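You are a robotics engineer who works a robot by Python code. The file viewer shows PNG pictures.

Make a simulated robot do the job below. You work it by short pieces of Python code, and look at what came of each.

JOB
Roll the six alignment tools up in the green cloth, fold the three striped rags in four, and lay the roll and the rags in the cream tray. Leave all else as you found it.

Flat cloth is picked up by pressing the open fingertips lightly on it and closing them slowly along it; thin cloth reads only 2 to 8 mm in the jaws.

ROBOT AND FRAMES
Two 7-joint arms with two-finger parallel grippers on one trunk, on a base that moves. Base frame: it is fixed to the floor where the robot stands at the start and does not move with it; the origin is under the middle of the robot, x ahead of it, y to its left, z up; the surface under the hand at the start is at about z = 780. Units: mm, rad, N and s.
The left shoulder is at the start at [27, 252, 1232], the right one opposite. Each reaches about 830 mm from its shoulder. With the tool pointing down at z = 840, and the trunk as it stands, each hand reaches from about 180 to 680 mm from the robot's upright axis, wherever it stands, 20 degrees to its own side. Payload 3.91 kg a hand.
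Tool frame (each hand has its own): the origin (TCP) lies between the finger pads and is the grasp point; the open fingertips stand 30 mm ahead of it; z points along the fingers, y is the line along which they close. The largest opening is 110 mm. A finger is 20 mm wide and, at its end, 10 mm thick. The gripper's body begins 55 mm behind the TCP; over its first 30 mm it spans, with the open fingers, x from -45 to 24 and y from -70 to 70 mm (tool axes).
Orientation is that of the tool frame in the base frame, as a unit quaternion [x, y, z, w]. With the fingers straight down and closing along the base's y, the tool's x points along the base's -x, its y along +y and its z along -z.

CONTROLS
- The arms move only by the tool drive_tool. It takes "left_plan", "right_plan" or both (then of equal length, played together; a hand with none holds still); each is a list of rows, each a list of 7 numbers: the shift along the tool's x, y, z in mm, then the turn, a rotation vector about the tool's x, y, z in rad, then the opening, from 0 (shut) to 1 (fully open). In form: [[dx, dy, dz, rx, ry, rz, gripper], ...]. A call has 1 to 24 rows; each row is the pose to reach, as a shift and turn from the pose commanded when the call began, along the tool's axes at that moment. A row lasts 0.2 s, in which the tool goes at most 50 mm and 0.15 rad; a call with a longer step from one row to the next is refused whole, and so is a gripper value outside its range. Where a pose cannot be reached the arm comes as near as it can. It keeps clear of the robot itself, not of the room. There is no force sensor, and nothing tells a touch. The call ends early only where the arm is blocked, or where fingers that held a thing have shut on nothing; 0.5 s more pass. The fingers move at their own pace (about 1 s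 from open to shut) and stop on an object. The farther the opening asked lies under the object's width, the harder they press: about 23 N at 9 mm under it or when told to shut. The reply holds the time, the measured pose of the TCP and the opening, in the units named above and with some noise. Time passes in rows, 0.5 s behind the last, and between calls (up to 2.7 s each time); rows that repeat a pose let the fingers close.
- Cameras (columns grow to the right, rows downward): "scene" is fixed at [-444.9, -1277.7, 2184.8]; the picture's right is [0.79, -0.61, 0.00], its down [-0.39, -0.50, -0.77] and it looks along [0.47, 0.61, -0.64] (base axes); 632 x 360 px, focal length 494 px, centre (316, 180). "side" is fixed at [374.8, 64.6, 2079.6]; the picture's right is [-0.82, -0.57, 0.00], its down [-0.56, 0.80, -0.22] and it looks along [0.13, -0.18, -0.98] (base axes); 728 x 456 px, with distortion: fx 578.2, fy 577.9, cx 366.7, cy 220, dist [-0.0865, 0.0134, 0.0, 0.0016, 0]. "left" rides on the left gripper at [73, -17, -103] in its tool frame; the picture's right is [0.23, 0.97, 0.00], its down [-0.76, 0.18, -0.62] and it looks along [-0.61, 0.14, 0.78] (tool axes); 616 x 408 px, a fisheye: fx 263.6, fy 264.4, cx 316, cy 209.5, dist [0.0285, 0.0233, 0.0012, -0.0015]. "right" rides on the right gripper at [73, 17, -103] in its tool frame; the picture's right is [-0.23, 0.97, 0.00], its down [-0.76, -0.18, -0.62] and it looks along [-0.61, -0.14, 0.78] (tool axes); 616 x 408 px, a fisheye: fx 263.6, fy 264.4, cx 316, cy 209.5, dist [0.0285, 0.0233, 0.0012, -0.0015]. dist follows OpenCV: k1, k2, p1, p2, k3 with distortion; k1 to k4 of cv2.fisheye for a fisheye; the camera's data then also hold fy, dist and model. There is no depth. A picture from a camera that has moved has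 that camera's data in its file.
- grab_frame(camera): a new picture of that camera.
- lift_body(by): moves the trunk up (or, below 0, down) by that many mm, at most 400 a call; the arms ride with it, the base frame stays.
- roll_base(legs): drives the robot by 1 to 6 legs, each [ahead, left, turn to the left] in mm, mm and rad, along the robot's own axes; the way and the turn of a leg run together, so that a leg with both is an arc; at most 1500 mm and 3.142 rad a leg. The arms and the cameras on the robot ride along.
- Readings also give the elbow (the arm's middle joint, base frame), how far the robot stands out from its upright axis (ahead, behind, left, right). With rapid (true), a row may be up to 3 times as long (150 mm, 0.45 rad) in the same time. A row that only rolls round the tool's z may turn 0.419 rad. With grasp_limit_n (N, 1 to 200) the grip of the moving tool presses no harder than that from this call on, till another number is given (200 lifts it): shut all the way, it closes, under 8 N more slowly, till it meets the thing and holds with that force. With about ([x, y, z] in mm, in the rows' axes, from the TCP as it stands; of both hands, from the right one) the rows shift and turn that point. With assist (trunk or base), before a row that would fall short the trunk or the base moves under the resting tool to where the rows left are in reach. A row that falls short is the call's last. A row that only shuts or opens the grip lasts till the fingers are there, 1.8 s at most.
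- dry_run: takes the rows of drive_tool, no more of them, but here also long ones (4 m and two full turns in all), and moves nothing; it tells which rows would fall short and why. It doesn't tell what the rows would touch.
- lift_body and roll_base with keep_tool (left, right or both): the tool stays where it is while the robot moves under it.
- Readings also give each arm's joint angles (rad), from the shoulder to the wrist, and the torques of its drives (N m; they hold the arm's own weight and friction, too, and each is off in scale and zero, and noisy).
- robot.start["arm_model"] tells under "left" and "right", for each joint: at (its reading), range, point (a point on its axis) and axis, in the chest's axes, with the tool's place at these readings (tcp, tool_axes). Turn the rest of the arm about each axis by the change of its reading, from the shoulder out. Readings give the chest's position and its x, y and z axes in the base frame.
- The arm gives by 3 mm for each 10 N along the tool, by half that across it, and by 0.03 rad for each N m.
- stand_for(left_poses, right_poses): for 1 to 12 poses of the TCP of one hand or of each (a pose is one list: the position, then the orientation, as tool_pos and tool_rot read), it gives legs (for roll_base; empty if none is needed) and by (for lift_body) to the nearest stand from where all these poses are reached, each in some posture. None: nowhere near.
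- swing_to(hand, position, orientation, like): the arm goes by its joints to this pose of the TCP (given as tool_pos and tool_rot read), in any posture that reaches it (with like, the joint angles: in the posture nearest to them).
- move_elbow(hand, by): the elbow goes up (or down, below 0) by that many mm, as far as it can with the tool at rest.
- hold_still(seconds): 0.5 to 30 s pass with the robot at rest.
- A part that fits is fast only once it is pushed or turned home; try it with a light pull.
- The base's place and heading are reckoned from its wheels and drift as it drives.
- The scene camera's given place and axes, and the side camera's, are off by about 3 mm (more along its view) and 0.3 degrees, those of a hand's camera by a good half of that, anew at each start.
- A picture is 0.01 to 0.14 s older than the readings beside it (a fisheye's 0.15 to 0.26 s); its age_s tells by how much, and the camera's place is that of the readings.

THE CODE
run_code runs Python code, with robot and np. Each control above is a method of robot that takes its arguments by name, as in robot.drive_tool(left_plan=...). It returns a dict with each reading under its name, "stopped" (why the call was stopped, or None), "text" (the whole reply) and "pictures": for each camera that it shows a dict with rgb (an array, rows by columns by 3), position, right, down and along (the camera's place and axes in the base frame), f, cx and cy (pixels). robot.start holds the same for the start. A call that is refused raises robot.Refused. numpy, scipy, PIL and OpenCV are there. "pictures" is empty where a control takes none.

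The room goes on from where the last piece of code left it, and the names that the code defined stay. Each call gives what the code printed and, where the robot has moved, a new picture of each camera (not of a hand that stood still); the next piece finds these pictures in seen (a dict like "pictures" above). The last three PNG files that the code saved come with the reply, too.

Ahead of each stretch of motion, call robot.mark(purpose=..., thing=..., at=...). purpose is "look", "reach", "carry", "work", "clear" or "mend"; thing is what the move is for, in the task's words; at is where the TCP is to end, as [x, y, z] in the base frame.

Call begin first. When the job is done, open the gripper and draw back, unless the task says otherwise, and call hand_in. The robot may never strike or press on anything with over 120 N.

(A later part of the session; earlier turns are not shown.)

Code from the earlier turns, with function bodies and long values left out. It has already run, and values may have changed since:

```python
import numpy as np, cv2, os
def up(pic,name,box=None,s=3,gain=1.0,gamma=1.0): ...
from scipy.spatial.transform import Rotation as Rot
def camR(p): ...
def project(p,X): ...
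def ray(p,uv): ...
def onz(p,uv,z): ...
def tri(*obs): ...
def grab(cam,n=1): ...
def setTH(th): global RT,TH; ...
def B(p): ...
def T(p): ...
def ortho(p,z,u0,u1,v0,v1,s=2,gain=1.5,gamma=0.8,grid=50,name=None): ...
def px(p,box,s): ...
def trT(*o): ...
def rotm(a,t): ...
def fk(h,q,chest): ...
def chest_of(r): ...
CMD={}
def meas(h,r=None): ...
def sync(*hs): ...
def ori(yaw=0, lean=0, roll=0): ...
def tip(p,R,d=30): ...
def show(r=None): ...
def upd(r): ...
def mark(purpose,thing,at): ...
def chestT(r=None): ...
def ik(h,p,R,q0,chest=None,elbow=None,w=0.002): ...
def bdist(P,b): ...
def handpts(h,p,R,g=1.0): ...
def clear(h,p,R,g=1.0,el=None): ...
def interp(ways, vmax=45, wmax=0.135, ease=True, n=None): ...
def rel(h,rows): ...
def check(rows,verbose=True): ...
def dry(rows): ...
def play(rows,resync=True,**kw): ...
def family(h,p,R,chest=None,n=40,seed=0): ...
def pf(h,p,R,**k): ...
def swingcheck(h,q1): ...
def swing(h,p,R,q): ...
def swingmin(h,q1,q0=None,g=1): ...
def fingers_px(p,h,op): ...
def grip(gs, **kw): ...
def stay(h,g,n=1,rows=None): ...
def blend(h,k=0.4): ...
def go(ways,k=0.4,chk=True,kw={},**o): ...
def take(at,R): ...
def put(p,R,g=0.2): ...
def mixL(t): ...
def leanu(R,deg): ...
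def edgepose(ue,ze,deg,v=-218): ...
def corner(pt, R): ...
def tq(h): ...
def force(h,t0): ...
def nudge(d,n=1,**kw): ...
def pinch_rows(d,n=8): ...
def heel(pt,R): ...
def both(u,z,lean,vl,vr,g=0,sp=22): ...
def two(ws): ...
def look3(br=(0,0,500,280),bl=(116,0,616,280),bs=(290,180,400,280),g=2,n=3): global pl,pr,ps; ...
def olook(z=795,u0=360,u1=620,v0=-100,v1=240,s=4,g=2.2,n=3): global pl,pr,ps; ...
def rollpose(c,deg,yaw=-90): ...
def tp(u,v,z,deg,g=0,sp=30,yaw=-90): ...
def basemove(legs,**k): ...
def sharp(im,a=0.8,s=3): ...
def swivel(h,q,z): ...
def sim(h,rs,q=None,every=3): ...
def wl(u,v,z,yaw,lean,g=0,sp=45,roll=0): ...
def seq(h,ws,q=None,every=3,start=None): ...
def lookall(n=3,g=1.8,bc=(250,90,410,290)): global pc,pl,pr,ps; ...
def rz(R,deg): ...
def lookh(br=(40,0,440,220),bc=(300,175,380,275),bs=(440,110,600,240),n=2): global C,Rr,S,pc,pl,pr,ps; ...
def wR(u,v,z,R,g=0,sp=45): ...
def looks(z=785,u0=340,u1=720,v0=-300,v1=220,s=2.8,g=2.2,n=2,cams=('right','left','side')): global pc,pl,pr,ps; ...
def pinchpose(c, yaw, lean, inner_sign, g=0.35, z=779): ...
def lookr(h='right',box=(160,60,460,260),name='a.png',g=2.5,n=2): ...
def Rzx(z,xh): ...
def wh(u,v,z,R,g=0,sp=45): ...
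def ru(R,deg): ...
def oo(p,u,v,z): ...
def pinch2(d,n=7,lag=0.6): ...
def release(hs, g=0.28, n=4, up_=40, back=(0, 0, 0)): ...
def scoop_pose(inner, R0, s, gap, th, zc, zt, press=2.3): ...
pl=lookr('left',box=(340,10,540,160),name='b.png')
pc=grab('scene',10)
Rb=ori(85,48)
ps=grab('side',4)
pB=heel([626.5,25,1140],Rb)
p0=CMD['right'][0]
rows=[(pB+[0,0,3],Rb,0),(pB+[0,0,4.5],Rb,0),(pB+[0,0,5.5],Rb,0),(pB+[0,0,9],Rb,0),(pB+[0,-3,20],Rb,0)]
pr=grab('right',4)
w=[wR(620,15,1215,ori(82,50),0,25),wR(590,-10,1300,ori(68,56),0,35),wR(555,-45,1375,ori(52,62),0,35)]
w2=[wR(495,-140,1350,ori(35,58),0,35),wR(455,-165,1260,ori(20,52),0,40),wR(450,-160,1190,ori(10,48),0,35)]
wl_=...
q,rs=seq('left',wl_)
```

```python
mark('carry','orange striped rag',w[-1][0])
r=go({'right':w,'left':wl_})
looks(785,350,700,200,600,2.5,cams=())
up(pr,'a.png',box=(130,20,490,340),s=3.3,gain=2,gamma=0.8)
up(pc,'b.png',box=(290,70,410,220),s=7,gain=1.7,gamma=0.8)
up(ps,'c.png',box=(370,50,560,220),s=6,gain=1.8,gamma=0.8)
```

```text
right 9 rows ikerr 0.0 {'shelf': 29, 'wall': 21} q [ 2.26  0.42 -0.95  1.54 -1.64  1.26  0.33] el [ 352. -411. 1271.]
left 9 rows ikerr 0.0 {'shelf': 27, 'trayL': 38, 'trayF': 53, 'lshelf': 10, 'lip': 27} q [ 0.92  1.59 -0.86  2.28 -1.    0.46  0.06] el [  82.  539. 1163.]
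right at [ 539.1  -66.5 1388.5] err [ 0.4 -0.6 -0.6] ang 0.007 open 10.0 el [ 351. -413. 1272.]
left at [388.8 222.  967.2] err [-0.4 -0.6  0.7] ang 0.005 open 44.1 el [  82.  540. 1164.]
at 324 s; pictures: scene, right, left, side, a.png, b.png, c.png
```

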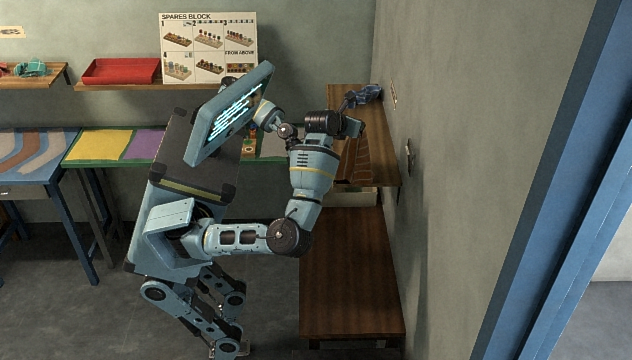

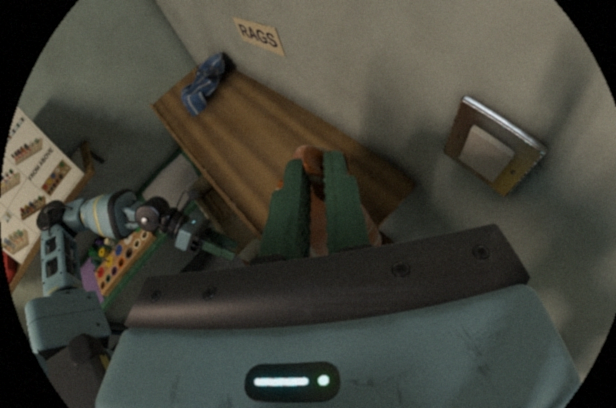

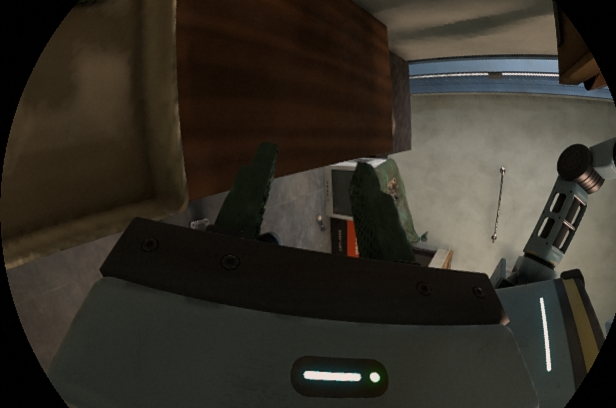

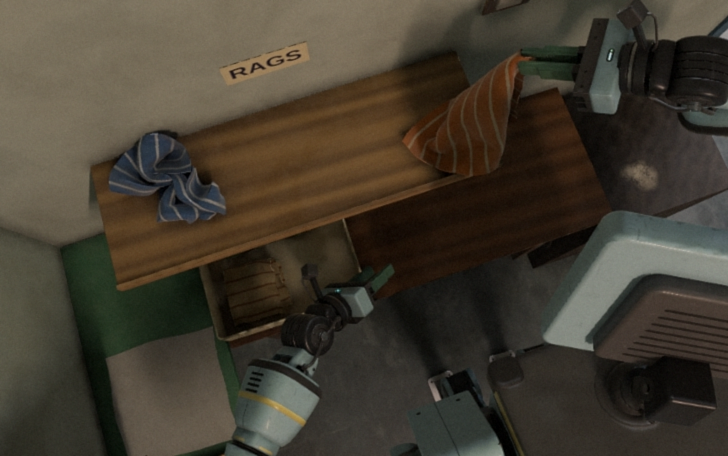

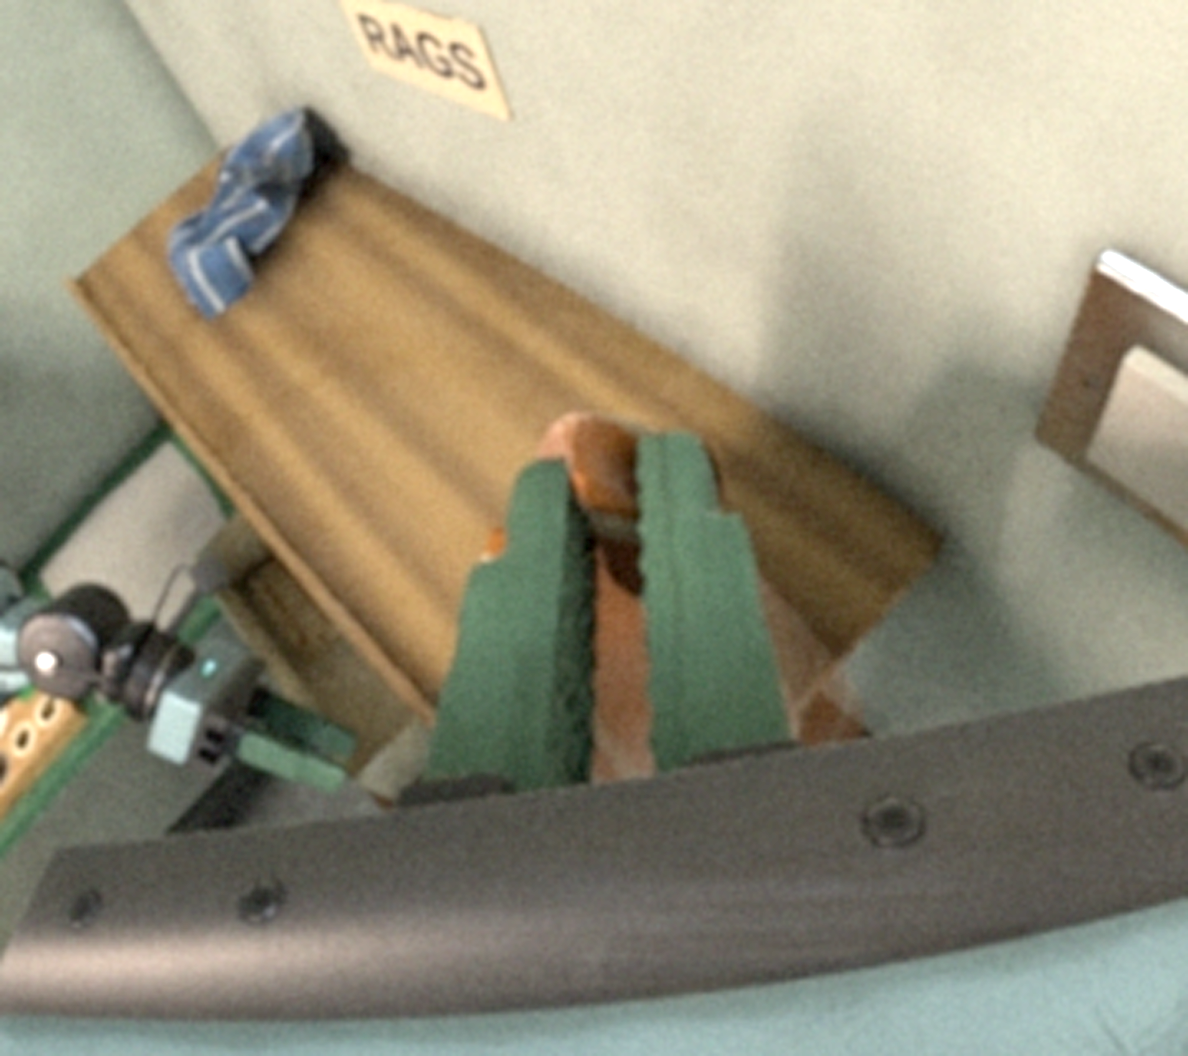

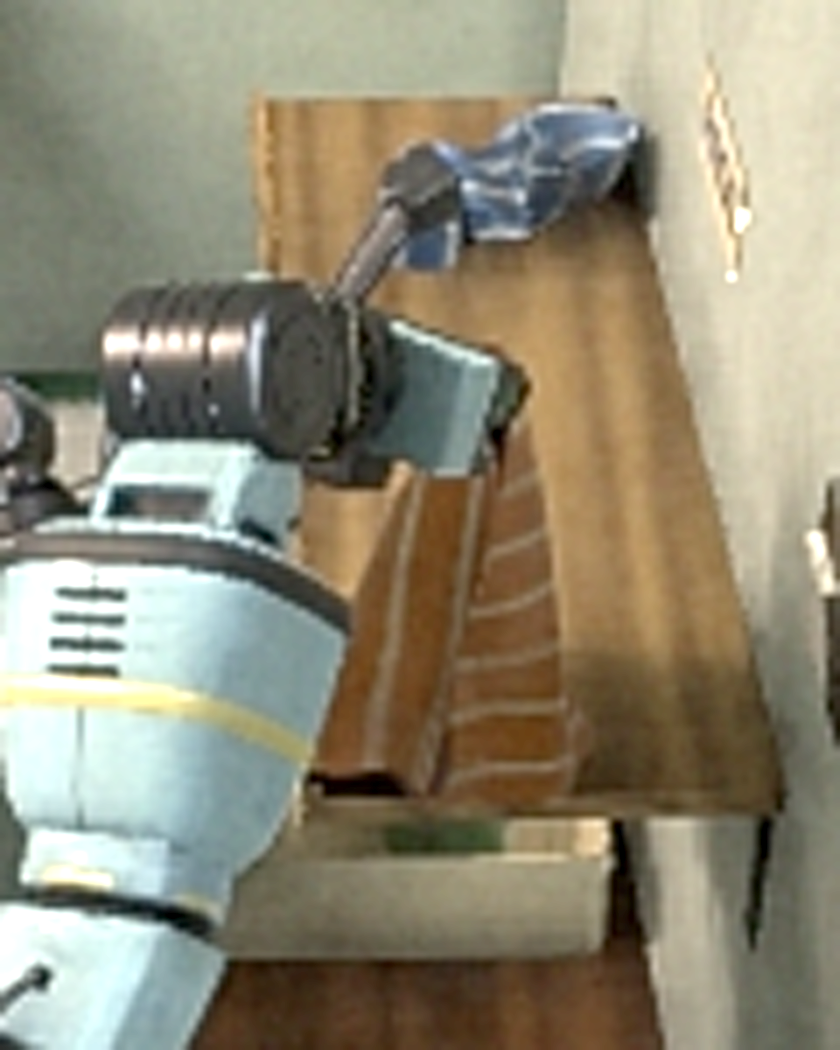

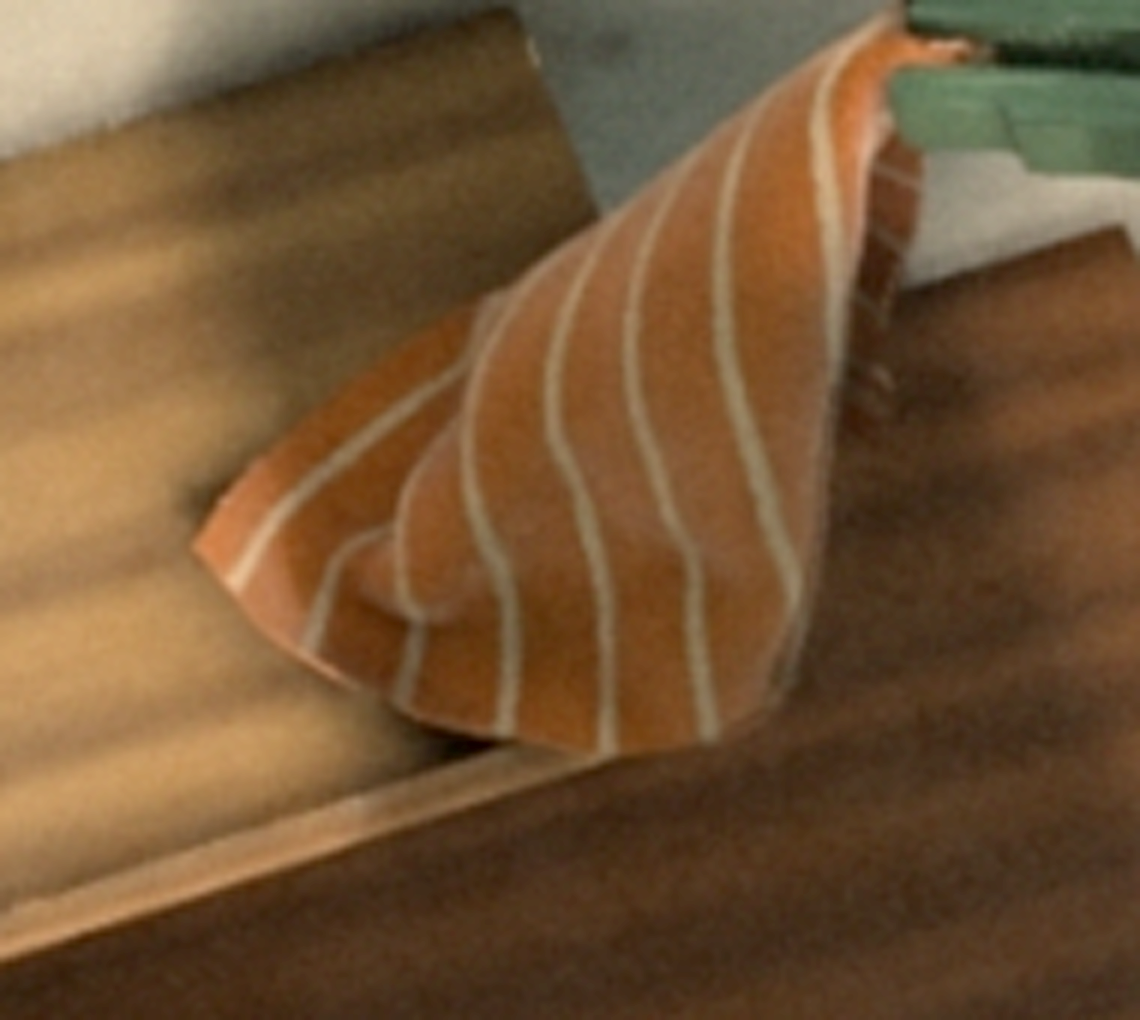

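```python
w2=[wR(520,-115,1385,ori(42,60),0,28),wR(475,-165,1330,ori(28,56),0,30),wR(458,-170,1250,ori(18,52),0,35),wR(455,-165,1190,ori(12,48),0,30)]
mark('carry','orange striped rag',w2[-1][0])
wl_=[wR(398,170,955,ru(ori(-15,22),-52),0.4,45),wR(396,140,958,ru(ori(-15,22),-56),0.4,45),wR(394,110,960,ru(ori(-15,22),-60),0.4,45),wR(392,80,960,ru(ori(-15,22),-62),0.4,45)]
r=go({'right':w2,'left':wl_})
looks(785,350,700,200,600,2.5,cams=(),n=3)
up(pl,'a.png',box=(216,0,616,300),s=3,gain=2,gamma=0.8)
up(pc,'b.png',box=(280,130,400,290),s=7,gain=1.9,gamma=0.8)
up(ps,'c.png',box=(440,100,630,260),s=6,gain=2.2,gamma=0.8)
```

```text
right 11 rows ikerr 0.0 {} q [ 2.24  0.71 -1.19  2.33 -1.88  1.69  1.35] el [ 313. -494. 1248.]
left 11 rows ikerr 0.0 {'lshelf': 19} q [ 0.93  1.28 -0.93  2.38 -1.57  0.31  0.65] el [ 132.  518. 1074.]
right at [ 433.  -169.3 1210.6] err [-0.2  0.3  0.5] ang 0.007 open 3.3 el [ 312. -493. 1252.]
left at [381.8 105.9 971.9] err [ 0.7 -0.   1.4] ang 0.005 open 44.1 el [ 131.  518. 1072.]
at 332 s; pictures: scene, right, left, side, a.png, b.png, c.png
```

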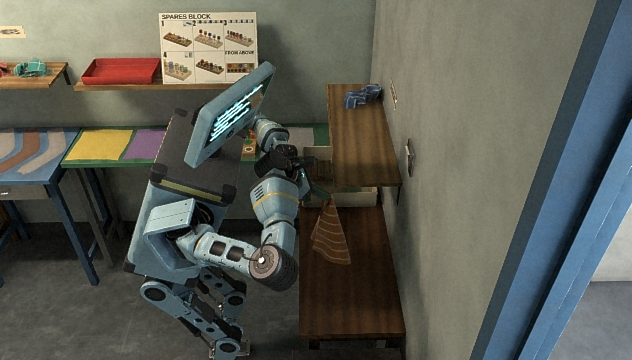

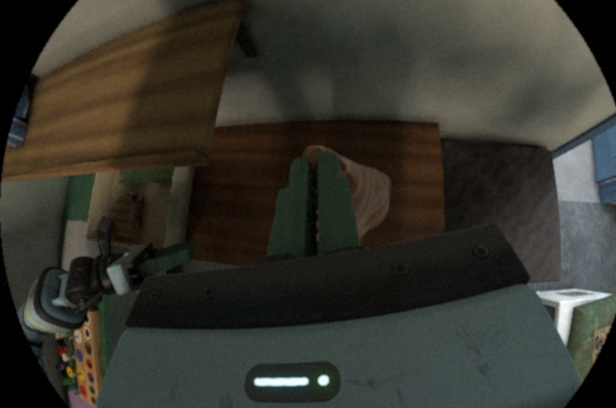

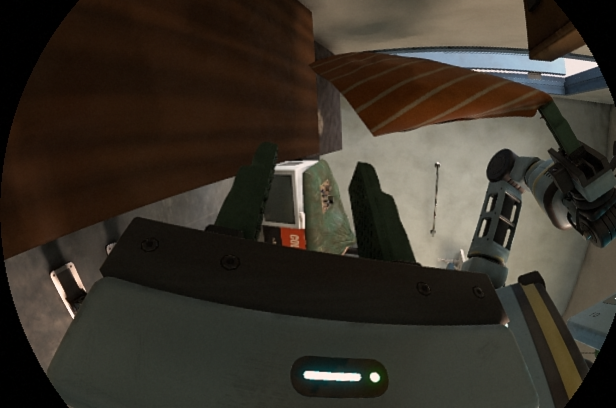

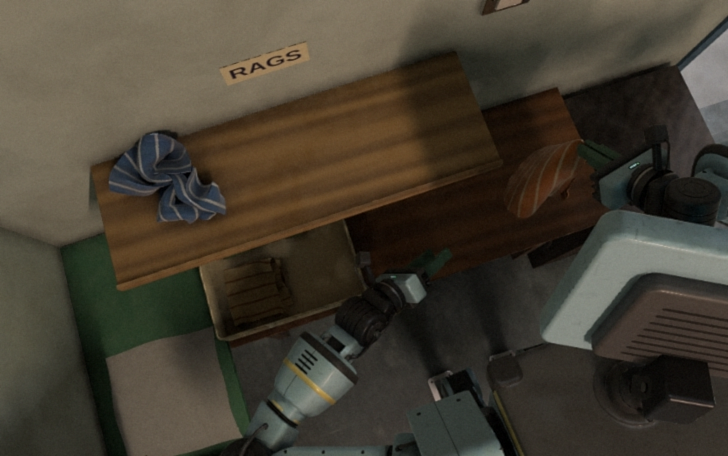

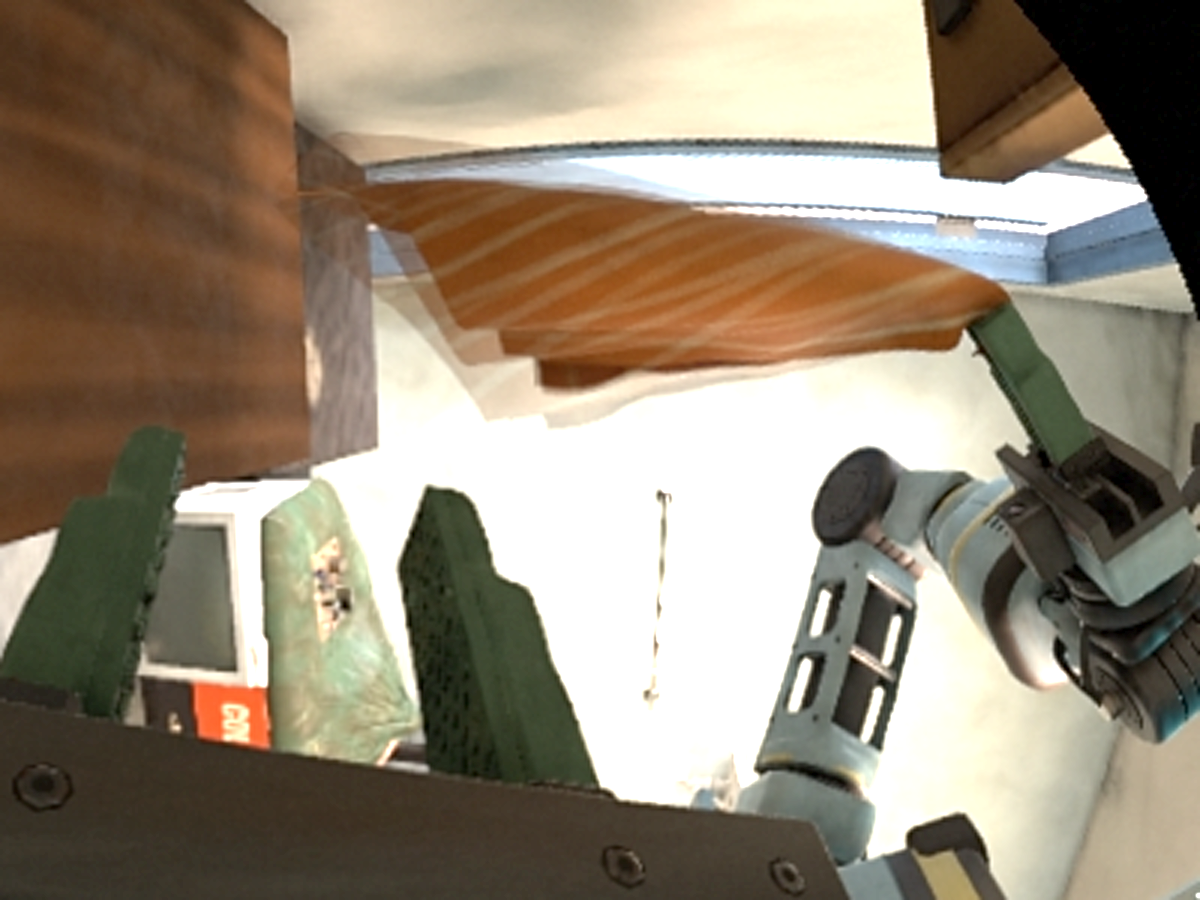

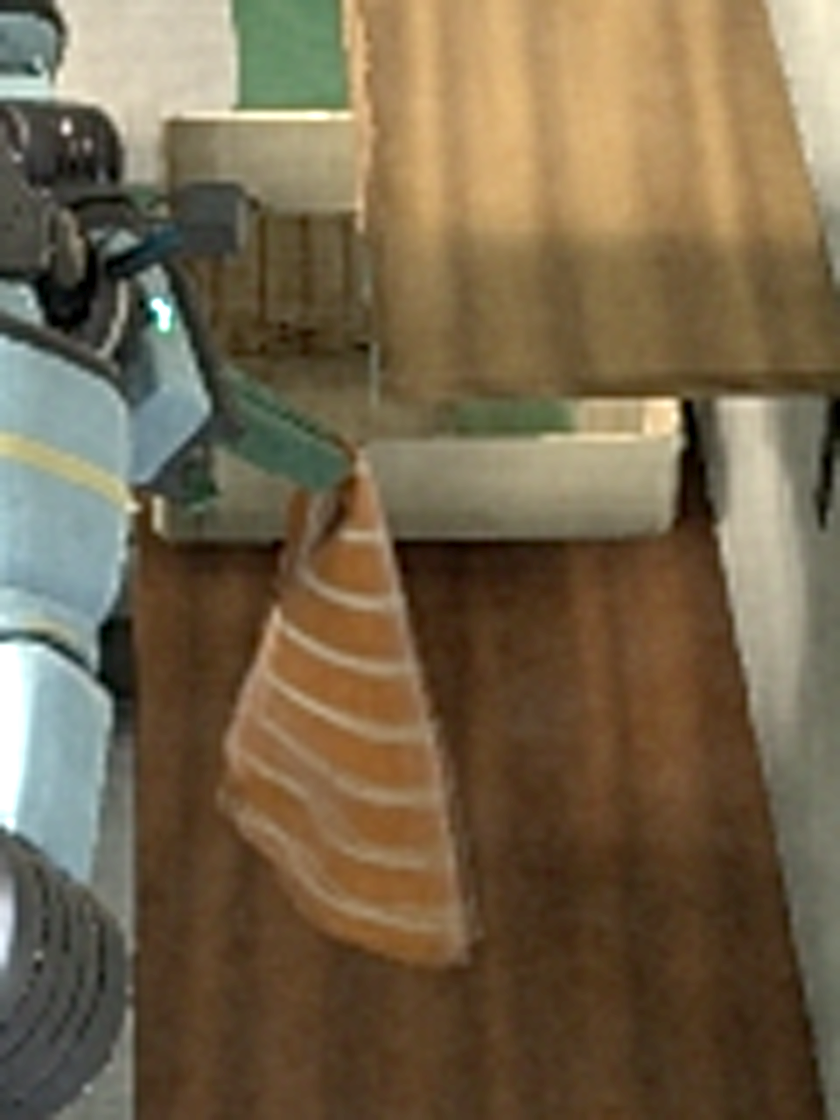

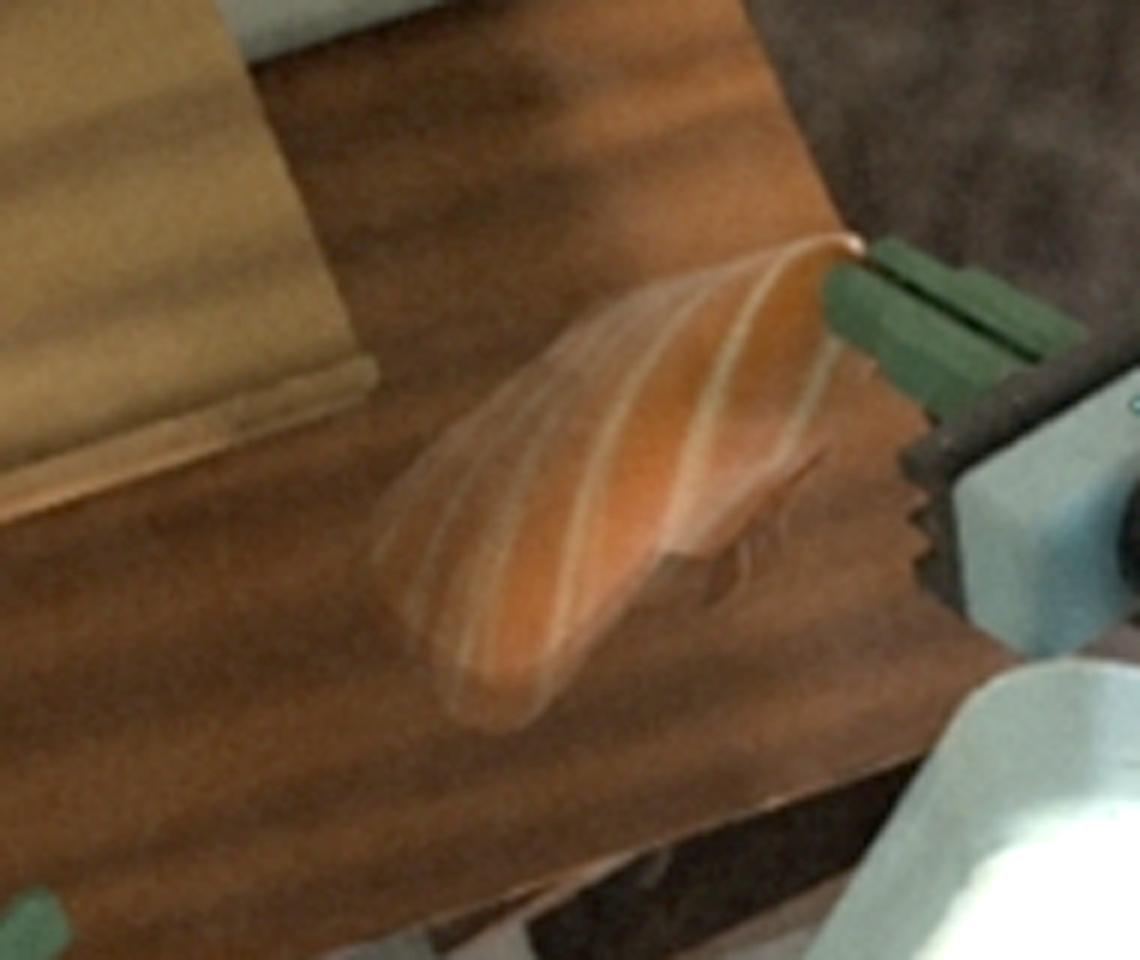

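```python
for i in range(3): _=grab('side',2)
pl=grab('left',1); ps=grab('side',1); pc=grab('scene',1); pr=grab('right',1); pl2=grab('left',1)
print(np.abs(pl['rgb'].astype(int)-pl2['rgb'].astype(int))[40:150,300:560].mean())
up(pl,'a.png',box=(290,20,570,200),s=4.3,gain=2.2,gamma=0.8)
up(pc,'b.png',box=(295,180,375,275),s=11,gain=1.9,gamma=0.8)
up(ps,'c.png',box=(490,125,610,235),s=9,gain=2.4,gamma=0.8)
```

```text
4.076456876456876
at 333 s; pictures: a.png, b.png, c.png
```

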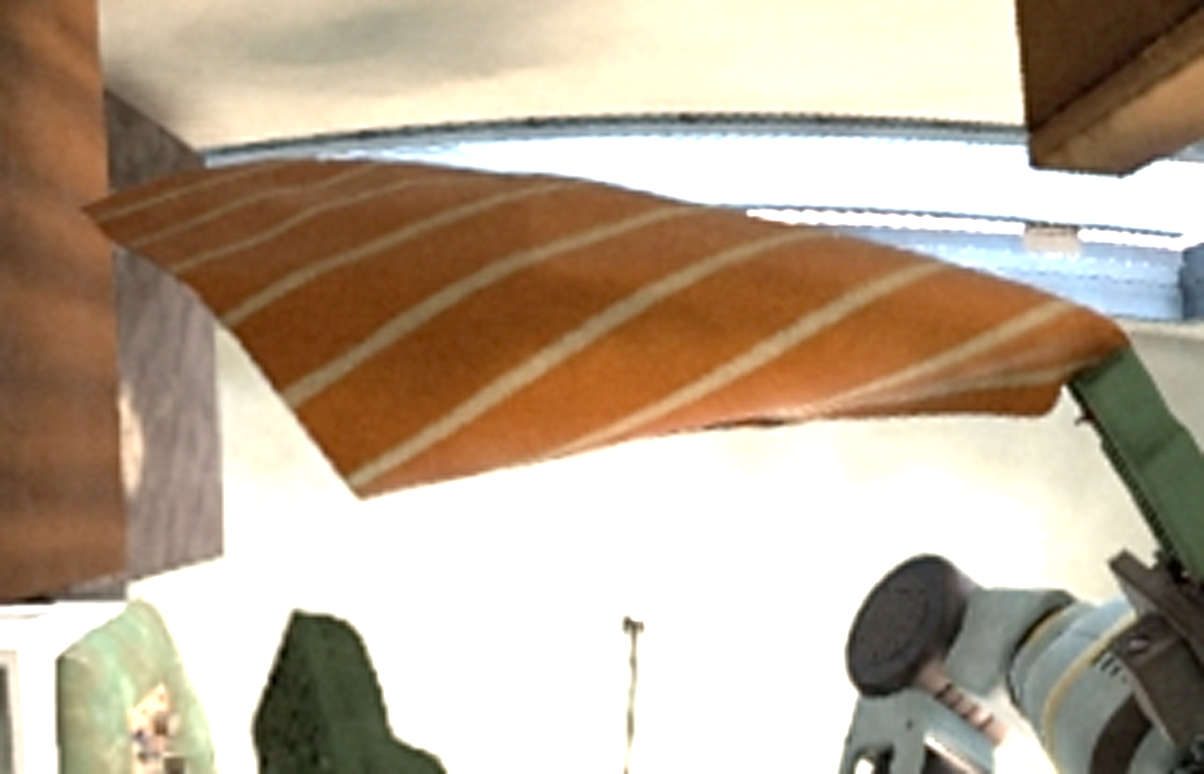

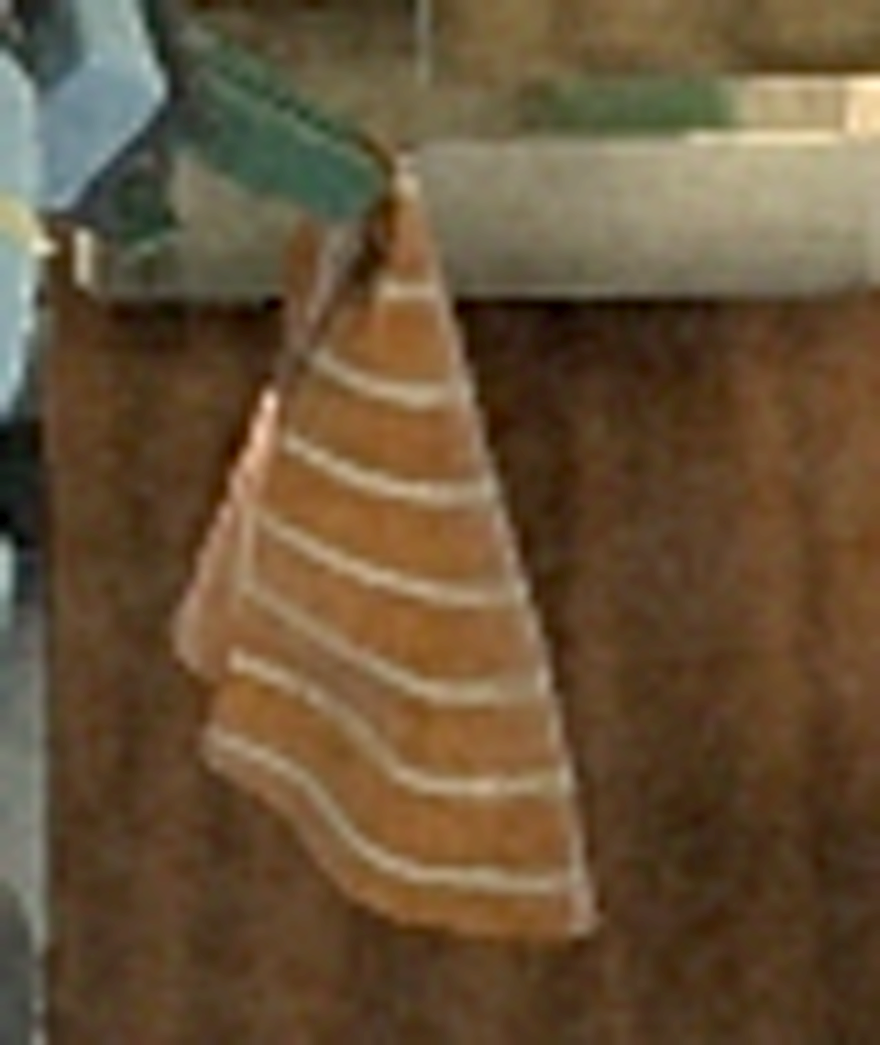

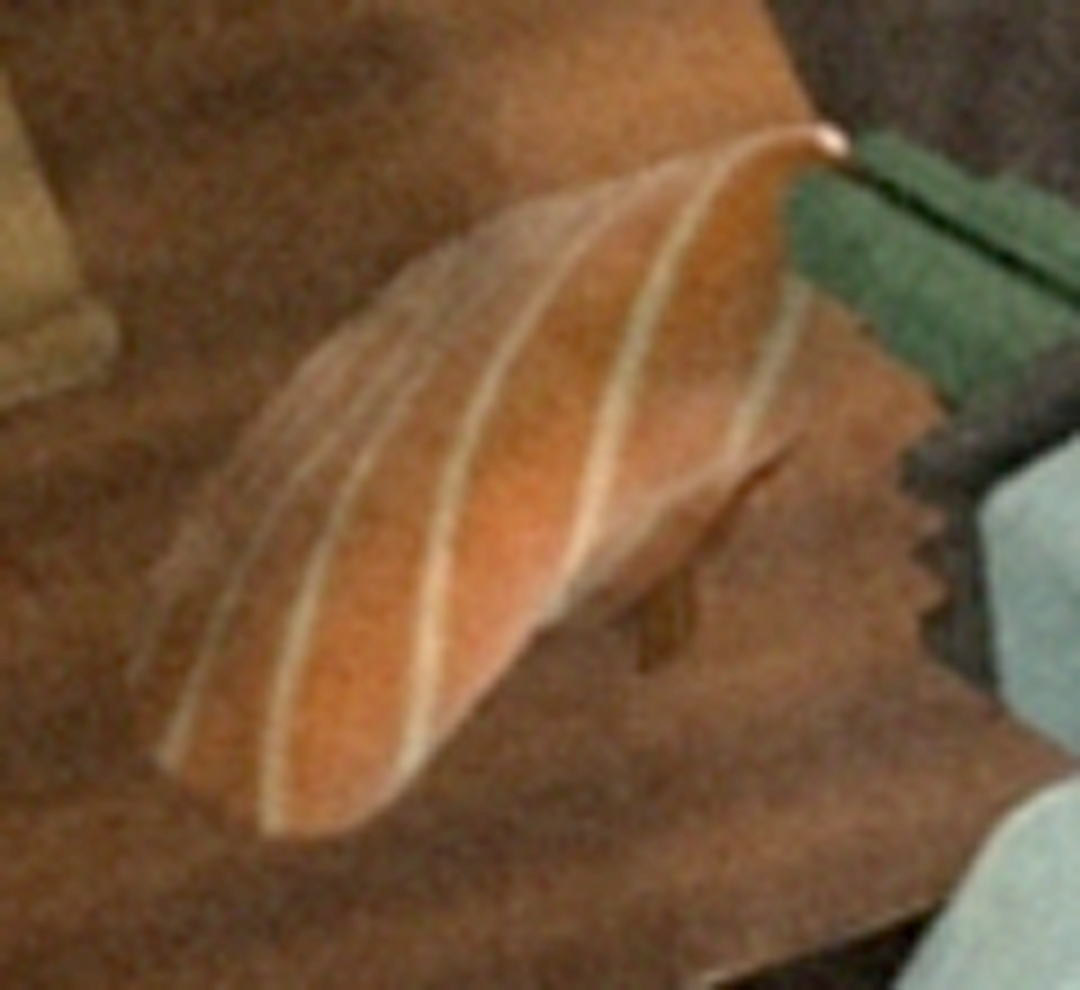

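```python
a=px(pl,(290,20,570,200),4.3); b=px(pc,(295,180,375,275),11); c=px(ps,(490,125,610,235),9)
print('D',trT(b(203,762),c(645,673)))
print('D s1',trT(b(212,738),c(688,645)))
print('s2',trT(b(232,660),c(697,570)))
print('fold',trT(a(358,495),c(272,833)))
print('fold b',trT(a(358,495),b(176,640)))
print('A',trT(a(82,208),b(598,935)))
print('s5',trT(a(290,403),c(170,770)))
# look directions
for nm,uv in [('D',(203,762)),('e1',(330,885)),('e2',(400,925))]:
    print(nm,[T(onz(*b(*uv),z)).round() for z in (960,940,920,900)])
```

```text
D (array([ 416. , -182.2,  980.2]), [[0.7, -0.1], [0.5, 1.0]])
D s1 (array([ 417.7, -187.1,  995.8]), [[0.4, -0.1], [0.3, 0.6]])
s2 (array([ 425.9, -183.1, 1025. ]), [[1.1, -0.2], [0.8, 1.6]])
fold (array([409.6, -95.1, 962.5]), [[0.4, -2.9], [0.5, 1.7]])
fold b (array([ 405.9, -111.7,  958.8]), [[-0.0, -0.2], [-0.1, -0.0]])
A (array([ 524.2, -153.2,  860.3]), [[1.0, -9.8], [-4.2, 1.2]])
s5 (array([433.7, -84.2, 946.4]), [[0.2, -2.0], [0.4, 1.1]])
D [array([ 414., -164.,  960.]), array([ 414., -146.,  940.]), array([ 414., -127.,  920.]), array([ 414., -109.,  900.])]
e1 [array([ 451., -214.,  960.]), array([ 452., -196.,  940.]), array([ 452., -178.,  920.]), array([ 453., -161.,  900.])]
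e2 [array([ 471., -229.,  960.]), array([ 472., -212.,  940.]), array([ 473., -195.,  920.]), array([ 474., -177.,  900.])]
at 333 s; pictures: none, as the robot has not moved
```

```python
print([ (j['range']) for j in robot.start['arm_model']['left']['joints']] if 'joints' in robot.start['arm_model']['left'] else robot.start['arm_model']['left'])
D=np.array([415,-180,980.]); Rd=ori(-52,105); d=Rd[:,2]
pre=D-65*d+[0,0,8]
w=[wR(375,-10,962,rz(ori(-68,88),45),0.33,40),wR(*pre,Rd,0.3,35)]
print(Rot.from_matrix(CMD['left'][1].T@w[0][1]).as_rotvec(),Rot.from_matrix(w[0][1].T@Rd).as_rotvec())
q,rs=seq('left',w,every=2)
w2=[wR(*(D+22*d+[0,0,8]),Rd,0.3,35),wR(400,-90,1020,ori(-70,70),0,35),wR(350,-10,1045,leanu(ori(-90,28),10),0,35),wR(320,-10,915,leanu(ori(-90,25),15),0,35),wR(595,-10,843,leanu(ori(-90,25),30),0,35),wR(440,-10,797,leanu(ori(-90,20),35),0,35)]
q,rs=seq('left',w2,q=q,start=rs[-1])
```

```text
{'at': [2.57262, 0.12374, -1.46625, 1.55875, -0.80617, 1.74463, -1.59593], 'range': [[-1.15192, 2.96706], [-0.40143, 2.56563], [-2.56563, 2.56563], [0.03491, 2.51327], [-2.86234, 2.86234], [-2.00713, 2.00713], [-3.00197, 3.00197]], 'point': [[20.0, 182.0, 0.0], [20.0, 252.0, 0.0], [73.4, 264.3, 83.5], [197.3, 263.5, 283.0], [211.8, 170.7, 324.7], [208.6, -35.2, 360.2], [221.7, -34.9, 306.7]], 'axis': [[0.0, -1.0, 0.0], [-0.8424, 0.0, 0.5388], [-0.5347, -0.1234, -0.836], [0.8448, -0.1035, -0.525], [0.0153, 0.9854, -0.1697], [0.9708, 0.026, 0.2385], [-0.2384, -0.0046, 0.9711]], 'slides': [False, False, False, False, False, False, False], 'tcp': [253.9, -34.3, 175.6], 'tool_axes': [[-0.9712, -0.0008, -0.2385], [-0.0018, 1.0, 0.0042], [0.2384, 0.0046, -0.9711]]}
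[-0.08160742  0.36714761  1.91369098] [ 0.37885719  0.16969687 -0.74268161]
   0 [381. 106. 971.] [ 0.93  1.28 -0.92  2.38 -1.57  0.31  0.59] [ 132.  518. 1072.] 0.0
   2 [379. 105. 970.] [ 0.92  1.28 -0.93  2.39 -1.57  0.3   0.3 ] [ 131.  518. 1072.] 0.0
   4 [378. 103. 969.] [ 0.91  1.28 -0.93  2.39 -1.59  0.28  0.02] [ 130.  518. 1070.] 0.0
   6 [376.  99. 968.] [ 0.91  1.27 -0.95  2.39 -1.61  0.24 -0.26] [ 130.  517. 1067.] 0.0
   8 [375.  93. 967.] [ 0.9   1.26 -0.97  2.39 -1.61  0.2  -0.56] [ 131.  515. 1062.] 0.0
   10 [372.  84. 966.] [ 0.88  1.23 -0.98  2.38 -1.57  0.16 -0.91] [ 133.  511. 1052.] 0.0
   12 [370.  71. 965.] [ 0.82  1.17 -0.95  2.37 -1.49  0.13 -1.27] [ 133.  503. 1032.] 0.0
   14 [368.  55. 964.] [ 0.76  1.1  -0.91  2.36 -1.47  0.13 -1.48] [ 134.  491. 1009.] 0.0
   16 [366.  38. 963.] [ 0.76  1.03 -0.94  2.34 -1.54  0.11 -1.51] [139. 479. 992.] 0.0
   18 [364.  19. 963.] [ 0.69  0.93 -0.88  2.34 -1.77  0.15 -1.37] [134. 460. 963.] 0.0
   20 [362.  -9. 963.] [ 0.58  0.77 -0.8   2.32 -1.92  0.21 -1.26] [120. 423. 919.] 0.0
   22 [360. -47. 963.] [ 0.45  0.54 -0.75  2.26 -2.01  0.22 -1.15] [ 90. 359. 871.] 0.0
   24 [359. -83. 963.] [ 0.33  0.31 -0.72  2.2  -2.05  0.21 -1.07] [ 53. 290. 842.] 0.0
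   26 [ 359. -108.  963.] [ 0.25  0.15 -0.72  2.15 -2.07  0.19 -1.02] [ 24. 237. 835.] 0.0
  min {'lshelf': 47}
   0 [ 372. -126.  968.] [ 0.27  0.07 -0.71  2.1  -2.11  0.23 -1.01] [ 32. 210. 833.] 0.0
   3 [ 409. -167.  994.] [ 0.33 -0.17 -0.63  2.01 -2.29  0.44 -0.93] [ 53. 133. 840.] 0.0
   6 [ 399. -101. 1017.] [ 0.46 -0.13 -0.45  2.3  -2.47  1.17 -0.53] [ 97. 149. 839.] 0.0
   9 [ 383.  -45. 1040.] [ 0.77 -0.   -0.34  2.37 -2.23  1.71 -0.32] [200. 195. 864.] 0.0
   12 [ 364.  -10. 1062.] [ 1.13  0.17 -0.46  2.36 -1.98  1.99 -0.13] [293. 249. 934.] 0.0
   15 [ 339.    4. 1062.] [ 1.36  0.32 -0.68  2.42 -1.86  1.99  0.03] [331. 291. 995.] 0.0
   18 [313.   3. 946.] [ 0.87  0.28 -0.75  2.49 -2.41  1.99 -0.33] [221. 279. 884.] 9.1
   21 [384.   3. 909.] [ 0.8   0.29 -0.68  2.32 -2.56  1.79 -0.6 ] [199. 284. 874.] 0.0
   24 [521.   3. 886.] [ 0.96  0.26 -0.63  1.88 -2.53  1.49 -0.86] [246. 274. 899.] 0.0
   27 [579.   3. 862.] [ 1.02  0.22 -0.64  1.65 -2.57  1.32 -0.97] [263. 262. 909.] 0.0
   30 [493.   1. 833.] [ 0.79  0.29 -0.72  1.95 -2.79  1.35 -0.83] [198. 283. 873.] 0.0
   32 [424.   0. 820.] [ 1.15  0.59 -1.37  2.14 -2.84  1.24 -0.18] [258. 367. 953.] 0.0
  min {'shelf': 30, 'table': 34, 'trayR': 38, 'trayF': 38, 'lip': 30, 'tips': 8}
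at 333 s; pictures: none, as the robot has not moved
```

```python
Rd=ori(-52,78); d=Rd[:,2]
pre=D-65*d+[0,0,10]
Rm=CMD['left'][1]@Rot.from_rotvec(0.6*Rot.from_matrix(CMD['left'][1].T@Rd).as_rotvec()).as_matrix()
w=[wR(370,-30,990,Rm,0.33,40),wR(*pre,Rd,0.3,35)]
q,rs=seq('left',w,every=2)
dry({'left':rs})
w2=[wR(*(D+22*d+[0,0,12]),Rd,0.3,35),wR(400,-90,1020,ori(-70,50),0,35),wR(370,-10,1030,leanu(ori(-90,10),15),0,35),wR(330,-10,915,leanu(ori(-90,10),10),0,35),wR(595,-10,843,leanu(ori(-90,10),30),0,35),wR(440,-10,797,leanu(ori(-90,10),35),0,35)]
q,rs=seq('left',w2,q=q,start=rs[-1])
```

```text
0 [377.  97. 974.] [ 0.91  1.26 -0.9   2.42 -1.77  0.33  0.8 ] [ 133.  516. 1065.] 0.0
   2 [363.  59. 986.] [ 0.44  0.7  -0.3   2.49 -2.05  0.91  0.56] [ 93. 413. 906.] 9.4
   4 [355.  15. 995.] [ 0.31 -0.38  0.01  2.49 -2.38  1.7  -0.27] [ 54.  83. 856.] 24.5
   6 [ 354.  -34. 1003.] [ 0.21 -0.38 -0.25  2.49 -2.59  1.48 -0.46] [ 23.  76. 860.] 20.6
   8 [ 357.  -91. 1009.] [ 0.14 -0.36 -0.51  2.48 -2.82  1.27 -0.6 ] [ -2.  74. 865.] 0.0
   9 [ 358. -107. 1010.] [ 0.13 -0.38 -0.55  2.44 -2.84  1.22 -0.68] [ -5.  68. 868.] 2.6
  min {}
left hand would fall short: row 3, 4, 5, 6, 7, 8, 9, 10 (row 3: joint 4 at its end (1 is at the shoulder); short by 6.0 mm and 0.035 rad; another posture of the arm reaches the last pose; with assist the robot looks for a place from which the rows are in reach)
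   0 [ 371. -126. 1005.] [ 0.17 -0.38 -0.55  2.36 -2.84  1.16 -0.66] [  9.  68. 866.] 6.0
   3 [ 409. -164.  998.] [ 0.37 -0.36 -0.56  2.17 -2.84  1.13 -0.55] [ 69.  74. 859.] 11.3
   6 [ 396.  -87. 1032.] [ 0.76 -0.22 -0.44  2.31 -2.62  1.84 -0.31] [191. 119. 873.] 0.0
   9 [ 383.  -38. 1049.] [ 1.18  0.13 -0.6   2.28 -2.15  1.99 -0.01] [305. 232. 944.] 0.0
   12 [ 370.   -9. 1057.] [ 1.59  0.32 -0.94  2.28 -1.9   1.99  0.11] [ 363.  287. 1059.] 0.0
   15 [ 340.   -5. 1007.] [ 1.58  0.36 -1.11  2.35 -1.92  1.94  0.18] [ 357.  296. 1050.] 0.0
   18 [343.  -5. 926.] [ 1.44  0.43 -1.26  2.32 -2.14  1.79  0.09] [ 329.  319. 1009.] 0.0
   21 [469.  -5. 898.] [ 1.48  0.45 -1.29  1.98 -2.29  1.55 -0.21] [ 334.  324. 1021.] 0.0
   24 [577.  -5. 874.] [ 1.5   0.38 -1.32  1.63 -2.41  1.3  -0.4 ] [ 344.  302. 1024.] 0.0
   27 [534.  -5. 844.] [ 1.41  0.43 -1.37  1.79 -2.6   1.3  -0.27] [ 324.  318. 1000.] 0.0
   30 [423.  -5. 821.] [ 1.29  0.49 -1.51  2.11 -2.84  1.46 -0.04] [294. 336. 970.] 0.0
  min {'shelf': 12, 'table': 43, 'trayR': 47, 'trayF': 47, 'lip': 12, 'tips': 10}
at 333 s; pictures: scene, side
```

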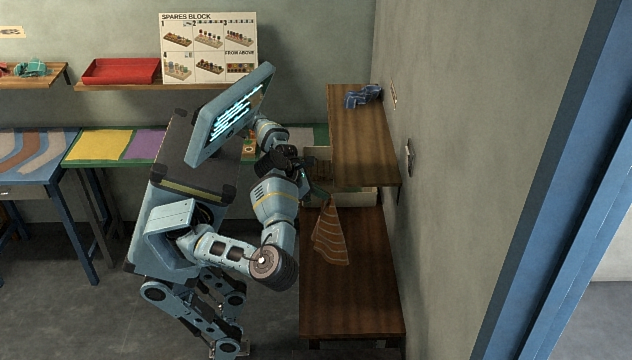

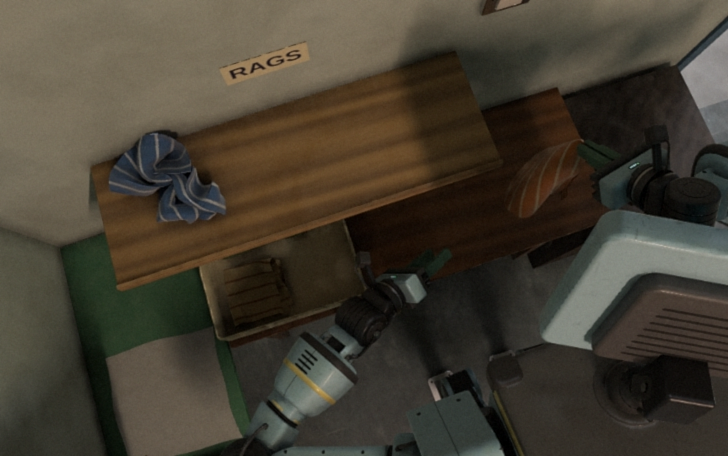

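```python
wr_=[wR(473,-170,1185,ori(-3,48),0,8),wR(490,-175,1180,ori(-17,48),0,8)]
q,rs=seq('right',wr_,every=3)
D=np.array([447,-170,970.]); Rd=ori(-78,76); d=Rd[:,2]
pre=D-95*d+[0,0,10]
Rm=CMD['left'][1]@Rot.from_rotvec(0.55*Rot.from_matrix(CMD['left'][1].T@Rd).as_rotvec()).as_matrix()
w=[wR(415,0,985,Rm,0.33,40),wR(*pre,Rd,0.3,35)]
q,rs=seq('left',w,every=2)
dry({'left':rs})
w2=[wR(*(D+22*d+[0,0,12]),Rd,0.3,35),wR(400,-90,1020,ori(-85,45),0,35),wR(370,-10,1030,leanu(ori(-90,15),15),0,35),wR(330,-10,915,leanu(ori(-90,10),10),0,35),wR(595,-10,843,leanu(ori(-90,10),30),0,35),wR(440,-10,797,leanu(ori(-90,10),30),0,35)]
q,rs=seq('left',w2,q=q,start=rs[-1])
```

```text
0 [ 437. -169. 1209.] [ 2.27  0.69 -1.22  2.31 -1.89  1.72  1.4 ] [ 315. -488. 1254.] 0.0
   3 [ 458. -169. 1203.] [ 2.31  0.55 -1.32  2.2  -1.95  1.9   1.65] [ 336. -449. 1267.] 0.0
   5 [ 469. -168. 1200.] [ 2.31  0.49 -1.36  2.13 -1.96  1.98  1.75] [ 344. -431. 1270.] 0.0
  min {}
   0 [384. 100. 973.] [ 0.94  1.25 -0.93  2.38 -1.6   0.33  0.63] [ 137.  515. 1066.] 0.0
   2 [393.  73. 981.] [ 0.99  1.15 -0.94  2.35 -1.68  0.36  0.47] [ 159.  500. 1043.] 0.0
   4 [402.  43. 989.] [ 1.06  1.04 -0.98  2.32 -1.74  0.4   0.3 ] [ 185.  480. 1024.] 0.0
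   6 [410.  11. 997.] [ 1.13  0.93 -1.02  2.27 -1.78  0.43  0.12] [ 213.  458. 1011.] 0.0
   8 [ 417.  -23. 1005.] [ 1.21  0.82 -1.07  2.22 -1.81  0.46 -0.06] [ 243.  431. 1003.] 0.0
   10 [ 422.  -51. 1010.] [ 1.27  0.74 -1.12  2.17 -1.82  0.48 -0.21] [ 266.  409. 1002.] 0.0
  min {'shelf': 36, 'lip': 36}
every row is in reach
   0 [ 427.  -73. 1004.] [ 1.27  0.66 -1.13  2.12 -1.89  0.49 -0.18] [276. 388. 991.] 0.0
   3 [ 445. -162.  984.] [ 1.26  0.37 -1.17  1.91 -2.08  0.52 -0.11] [305. 302. 963.] 0.0
   6 [ 417. -107. 1021.] [ 1.49  0.49 -1.16  2.08 -1.89  0.91  0.01] [ 332.  339. 1030.] 0.0
   9 [ 387.  -43. 1049.] [ 1.74  0.56 -1.18  2.21 -1.72  1.29  0.07] [ 348.  358. 1105.] 0.0
   12 [ 366.   -3. 1058.] [ 1.93  0.52 -1.27  2.32 -1.73  1.59  0.17] [ 361.  345. 1159.] 0.0
   15 [329.  -4. 968.] [ 1.8   0.47 -1.46  2.37 -1.9   1.59  0.29] [ 363.  328. 1112.] 0.0
   18 [374.  -5. 916.] [ 1.73  0.49 -1.56  2.24 -2.08  1.49  0.16] [ 355.  336. 1089.] 0.0
   21 [512.  -5. 891.] [ 1.74  0.46 -1.6   1.87 -2.23  1.27 -0.11] [ 359.  326. 1089.] 0.0
   24 [579.  -5. 865.] [ 1.71  0.4  -1.62  1.62 -2.31  1.12 -0.22] [ 363.  307. 1078.] 0.0
   27 [495.  -5. 836.] [ 1.62  0.46 -1.68  1.9  -2.5   1.23 -0.01] [ 347.  327. 1052.] 0.0
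   29 [425.  -5. 823.] [ 1.55  0.48 -1.73  2.09 -2.63  1.36  0.14] [ 335.  333. 1032.] 0.0
  min {'shelf': 14, 'lip': 14, 'tips': 10}
at 333 s; pictures: scene, side
```

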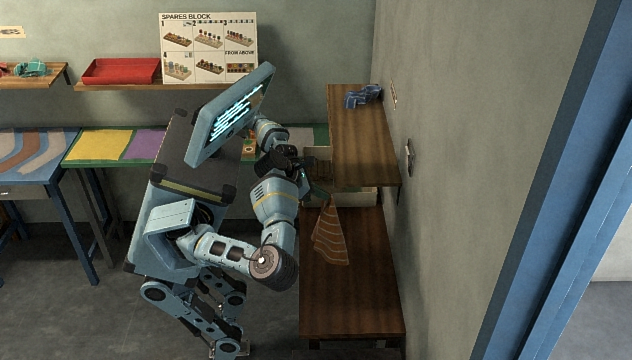

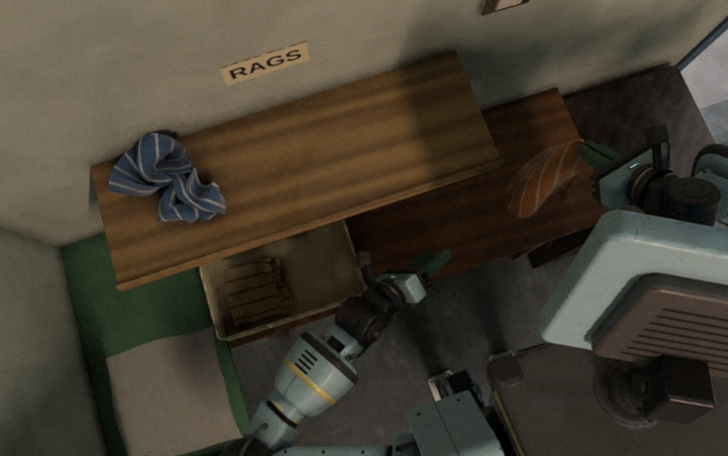

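```python
wr_=[wR(475,-170,1185,ori(-3,52),0,8),wR(490,-175,1180,ori(-16,55),0,8)]
mark('reach','corner of the orange rag',tip(D+20*d,Rd))
r=go({'left':w,'right':wr_})
for i in range(4): _=grab('side',2)
pl=grab('left',1); ps=grab('side',1); pc=grab('scene',1)
up(pl,'a.png',box=(130,0,530,300),s=3,gain=2.2,gamma=0.8)
up(pc,'b.png',box=(295,180,375,275),s=11,gain=1.9,gamma=0.8)
up(ps,'c.png',box=(460,115,610,235),s=8,gain=2.4,gamma=0.8)
```

```text
left 11 rows ikerr 0.0 {'shelf': 36, 'lshelf': 52, 'lip': 36} q [ 1.27  0.74 -1.12  2.17 -1.82  0.48 -0.21] el [ 266.  409. 1002.]
right 11 rows ikerr 0.0 {} q [ 2.32  0.5  -1.41  2.21 -2.08  1.99  1.78] el [ 344. -431. 1270.]
left at [ 422.   -50.9 1010.9] err [0.2 0.5 0.7] ang 0.003 open 33.5 el [ 266.  410. 1005.]
right at [ 466.3 -168.5 1197.2] err [-0.1 -0.2 -0. ] ang 0.005 open 3.3 el [ 322. -435. 1314.]
at 337 s; pictures: scene, right, left, side, a.png, b.png, c.png
```

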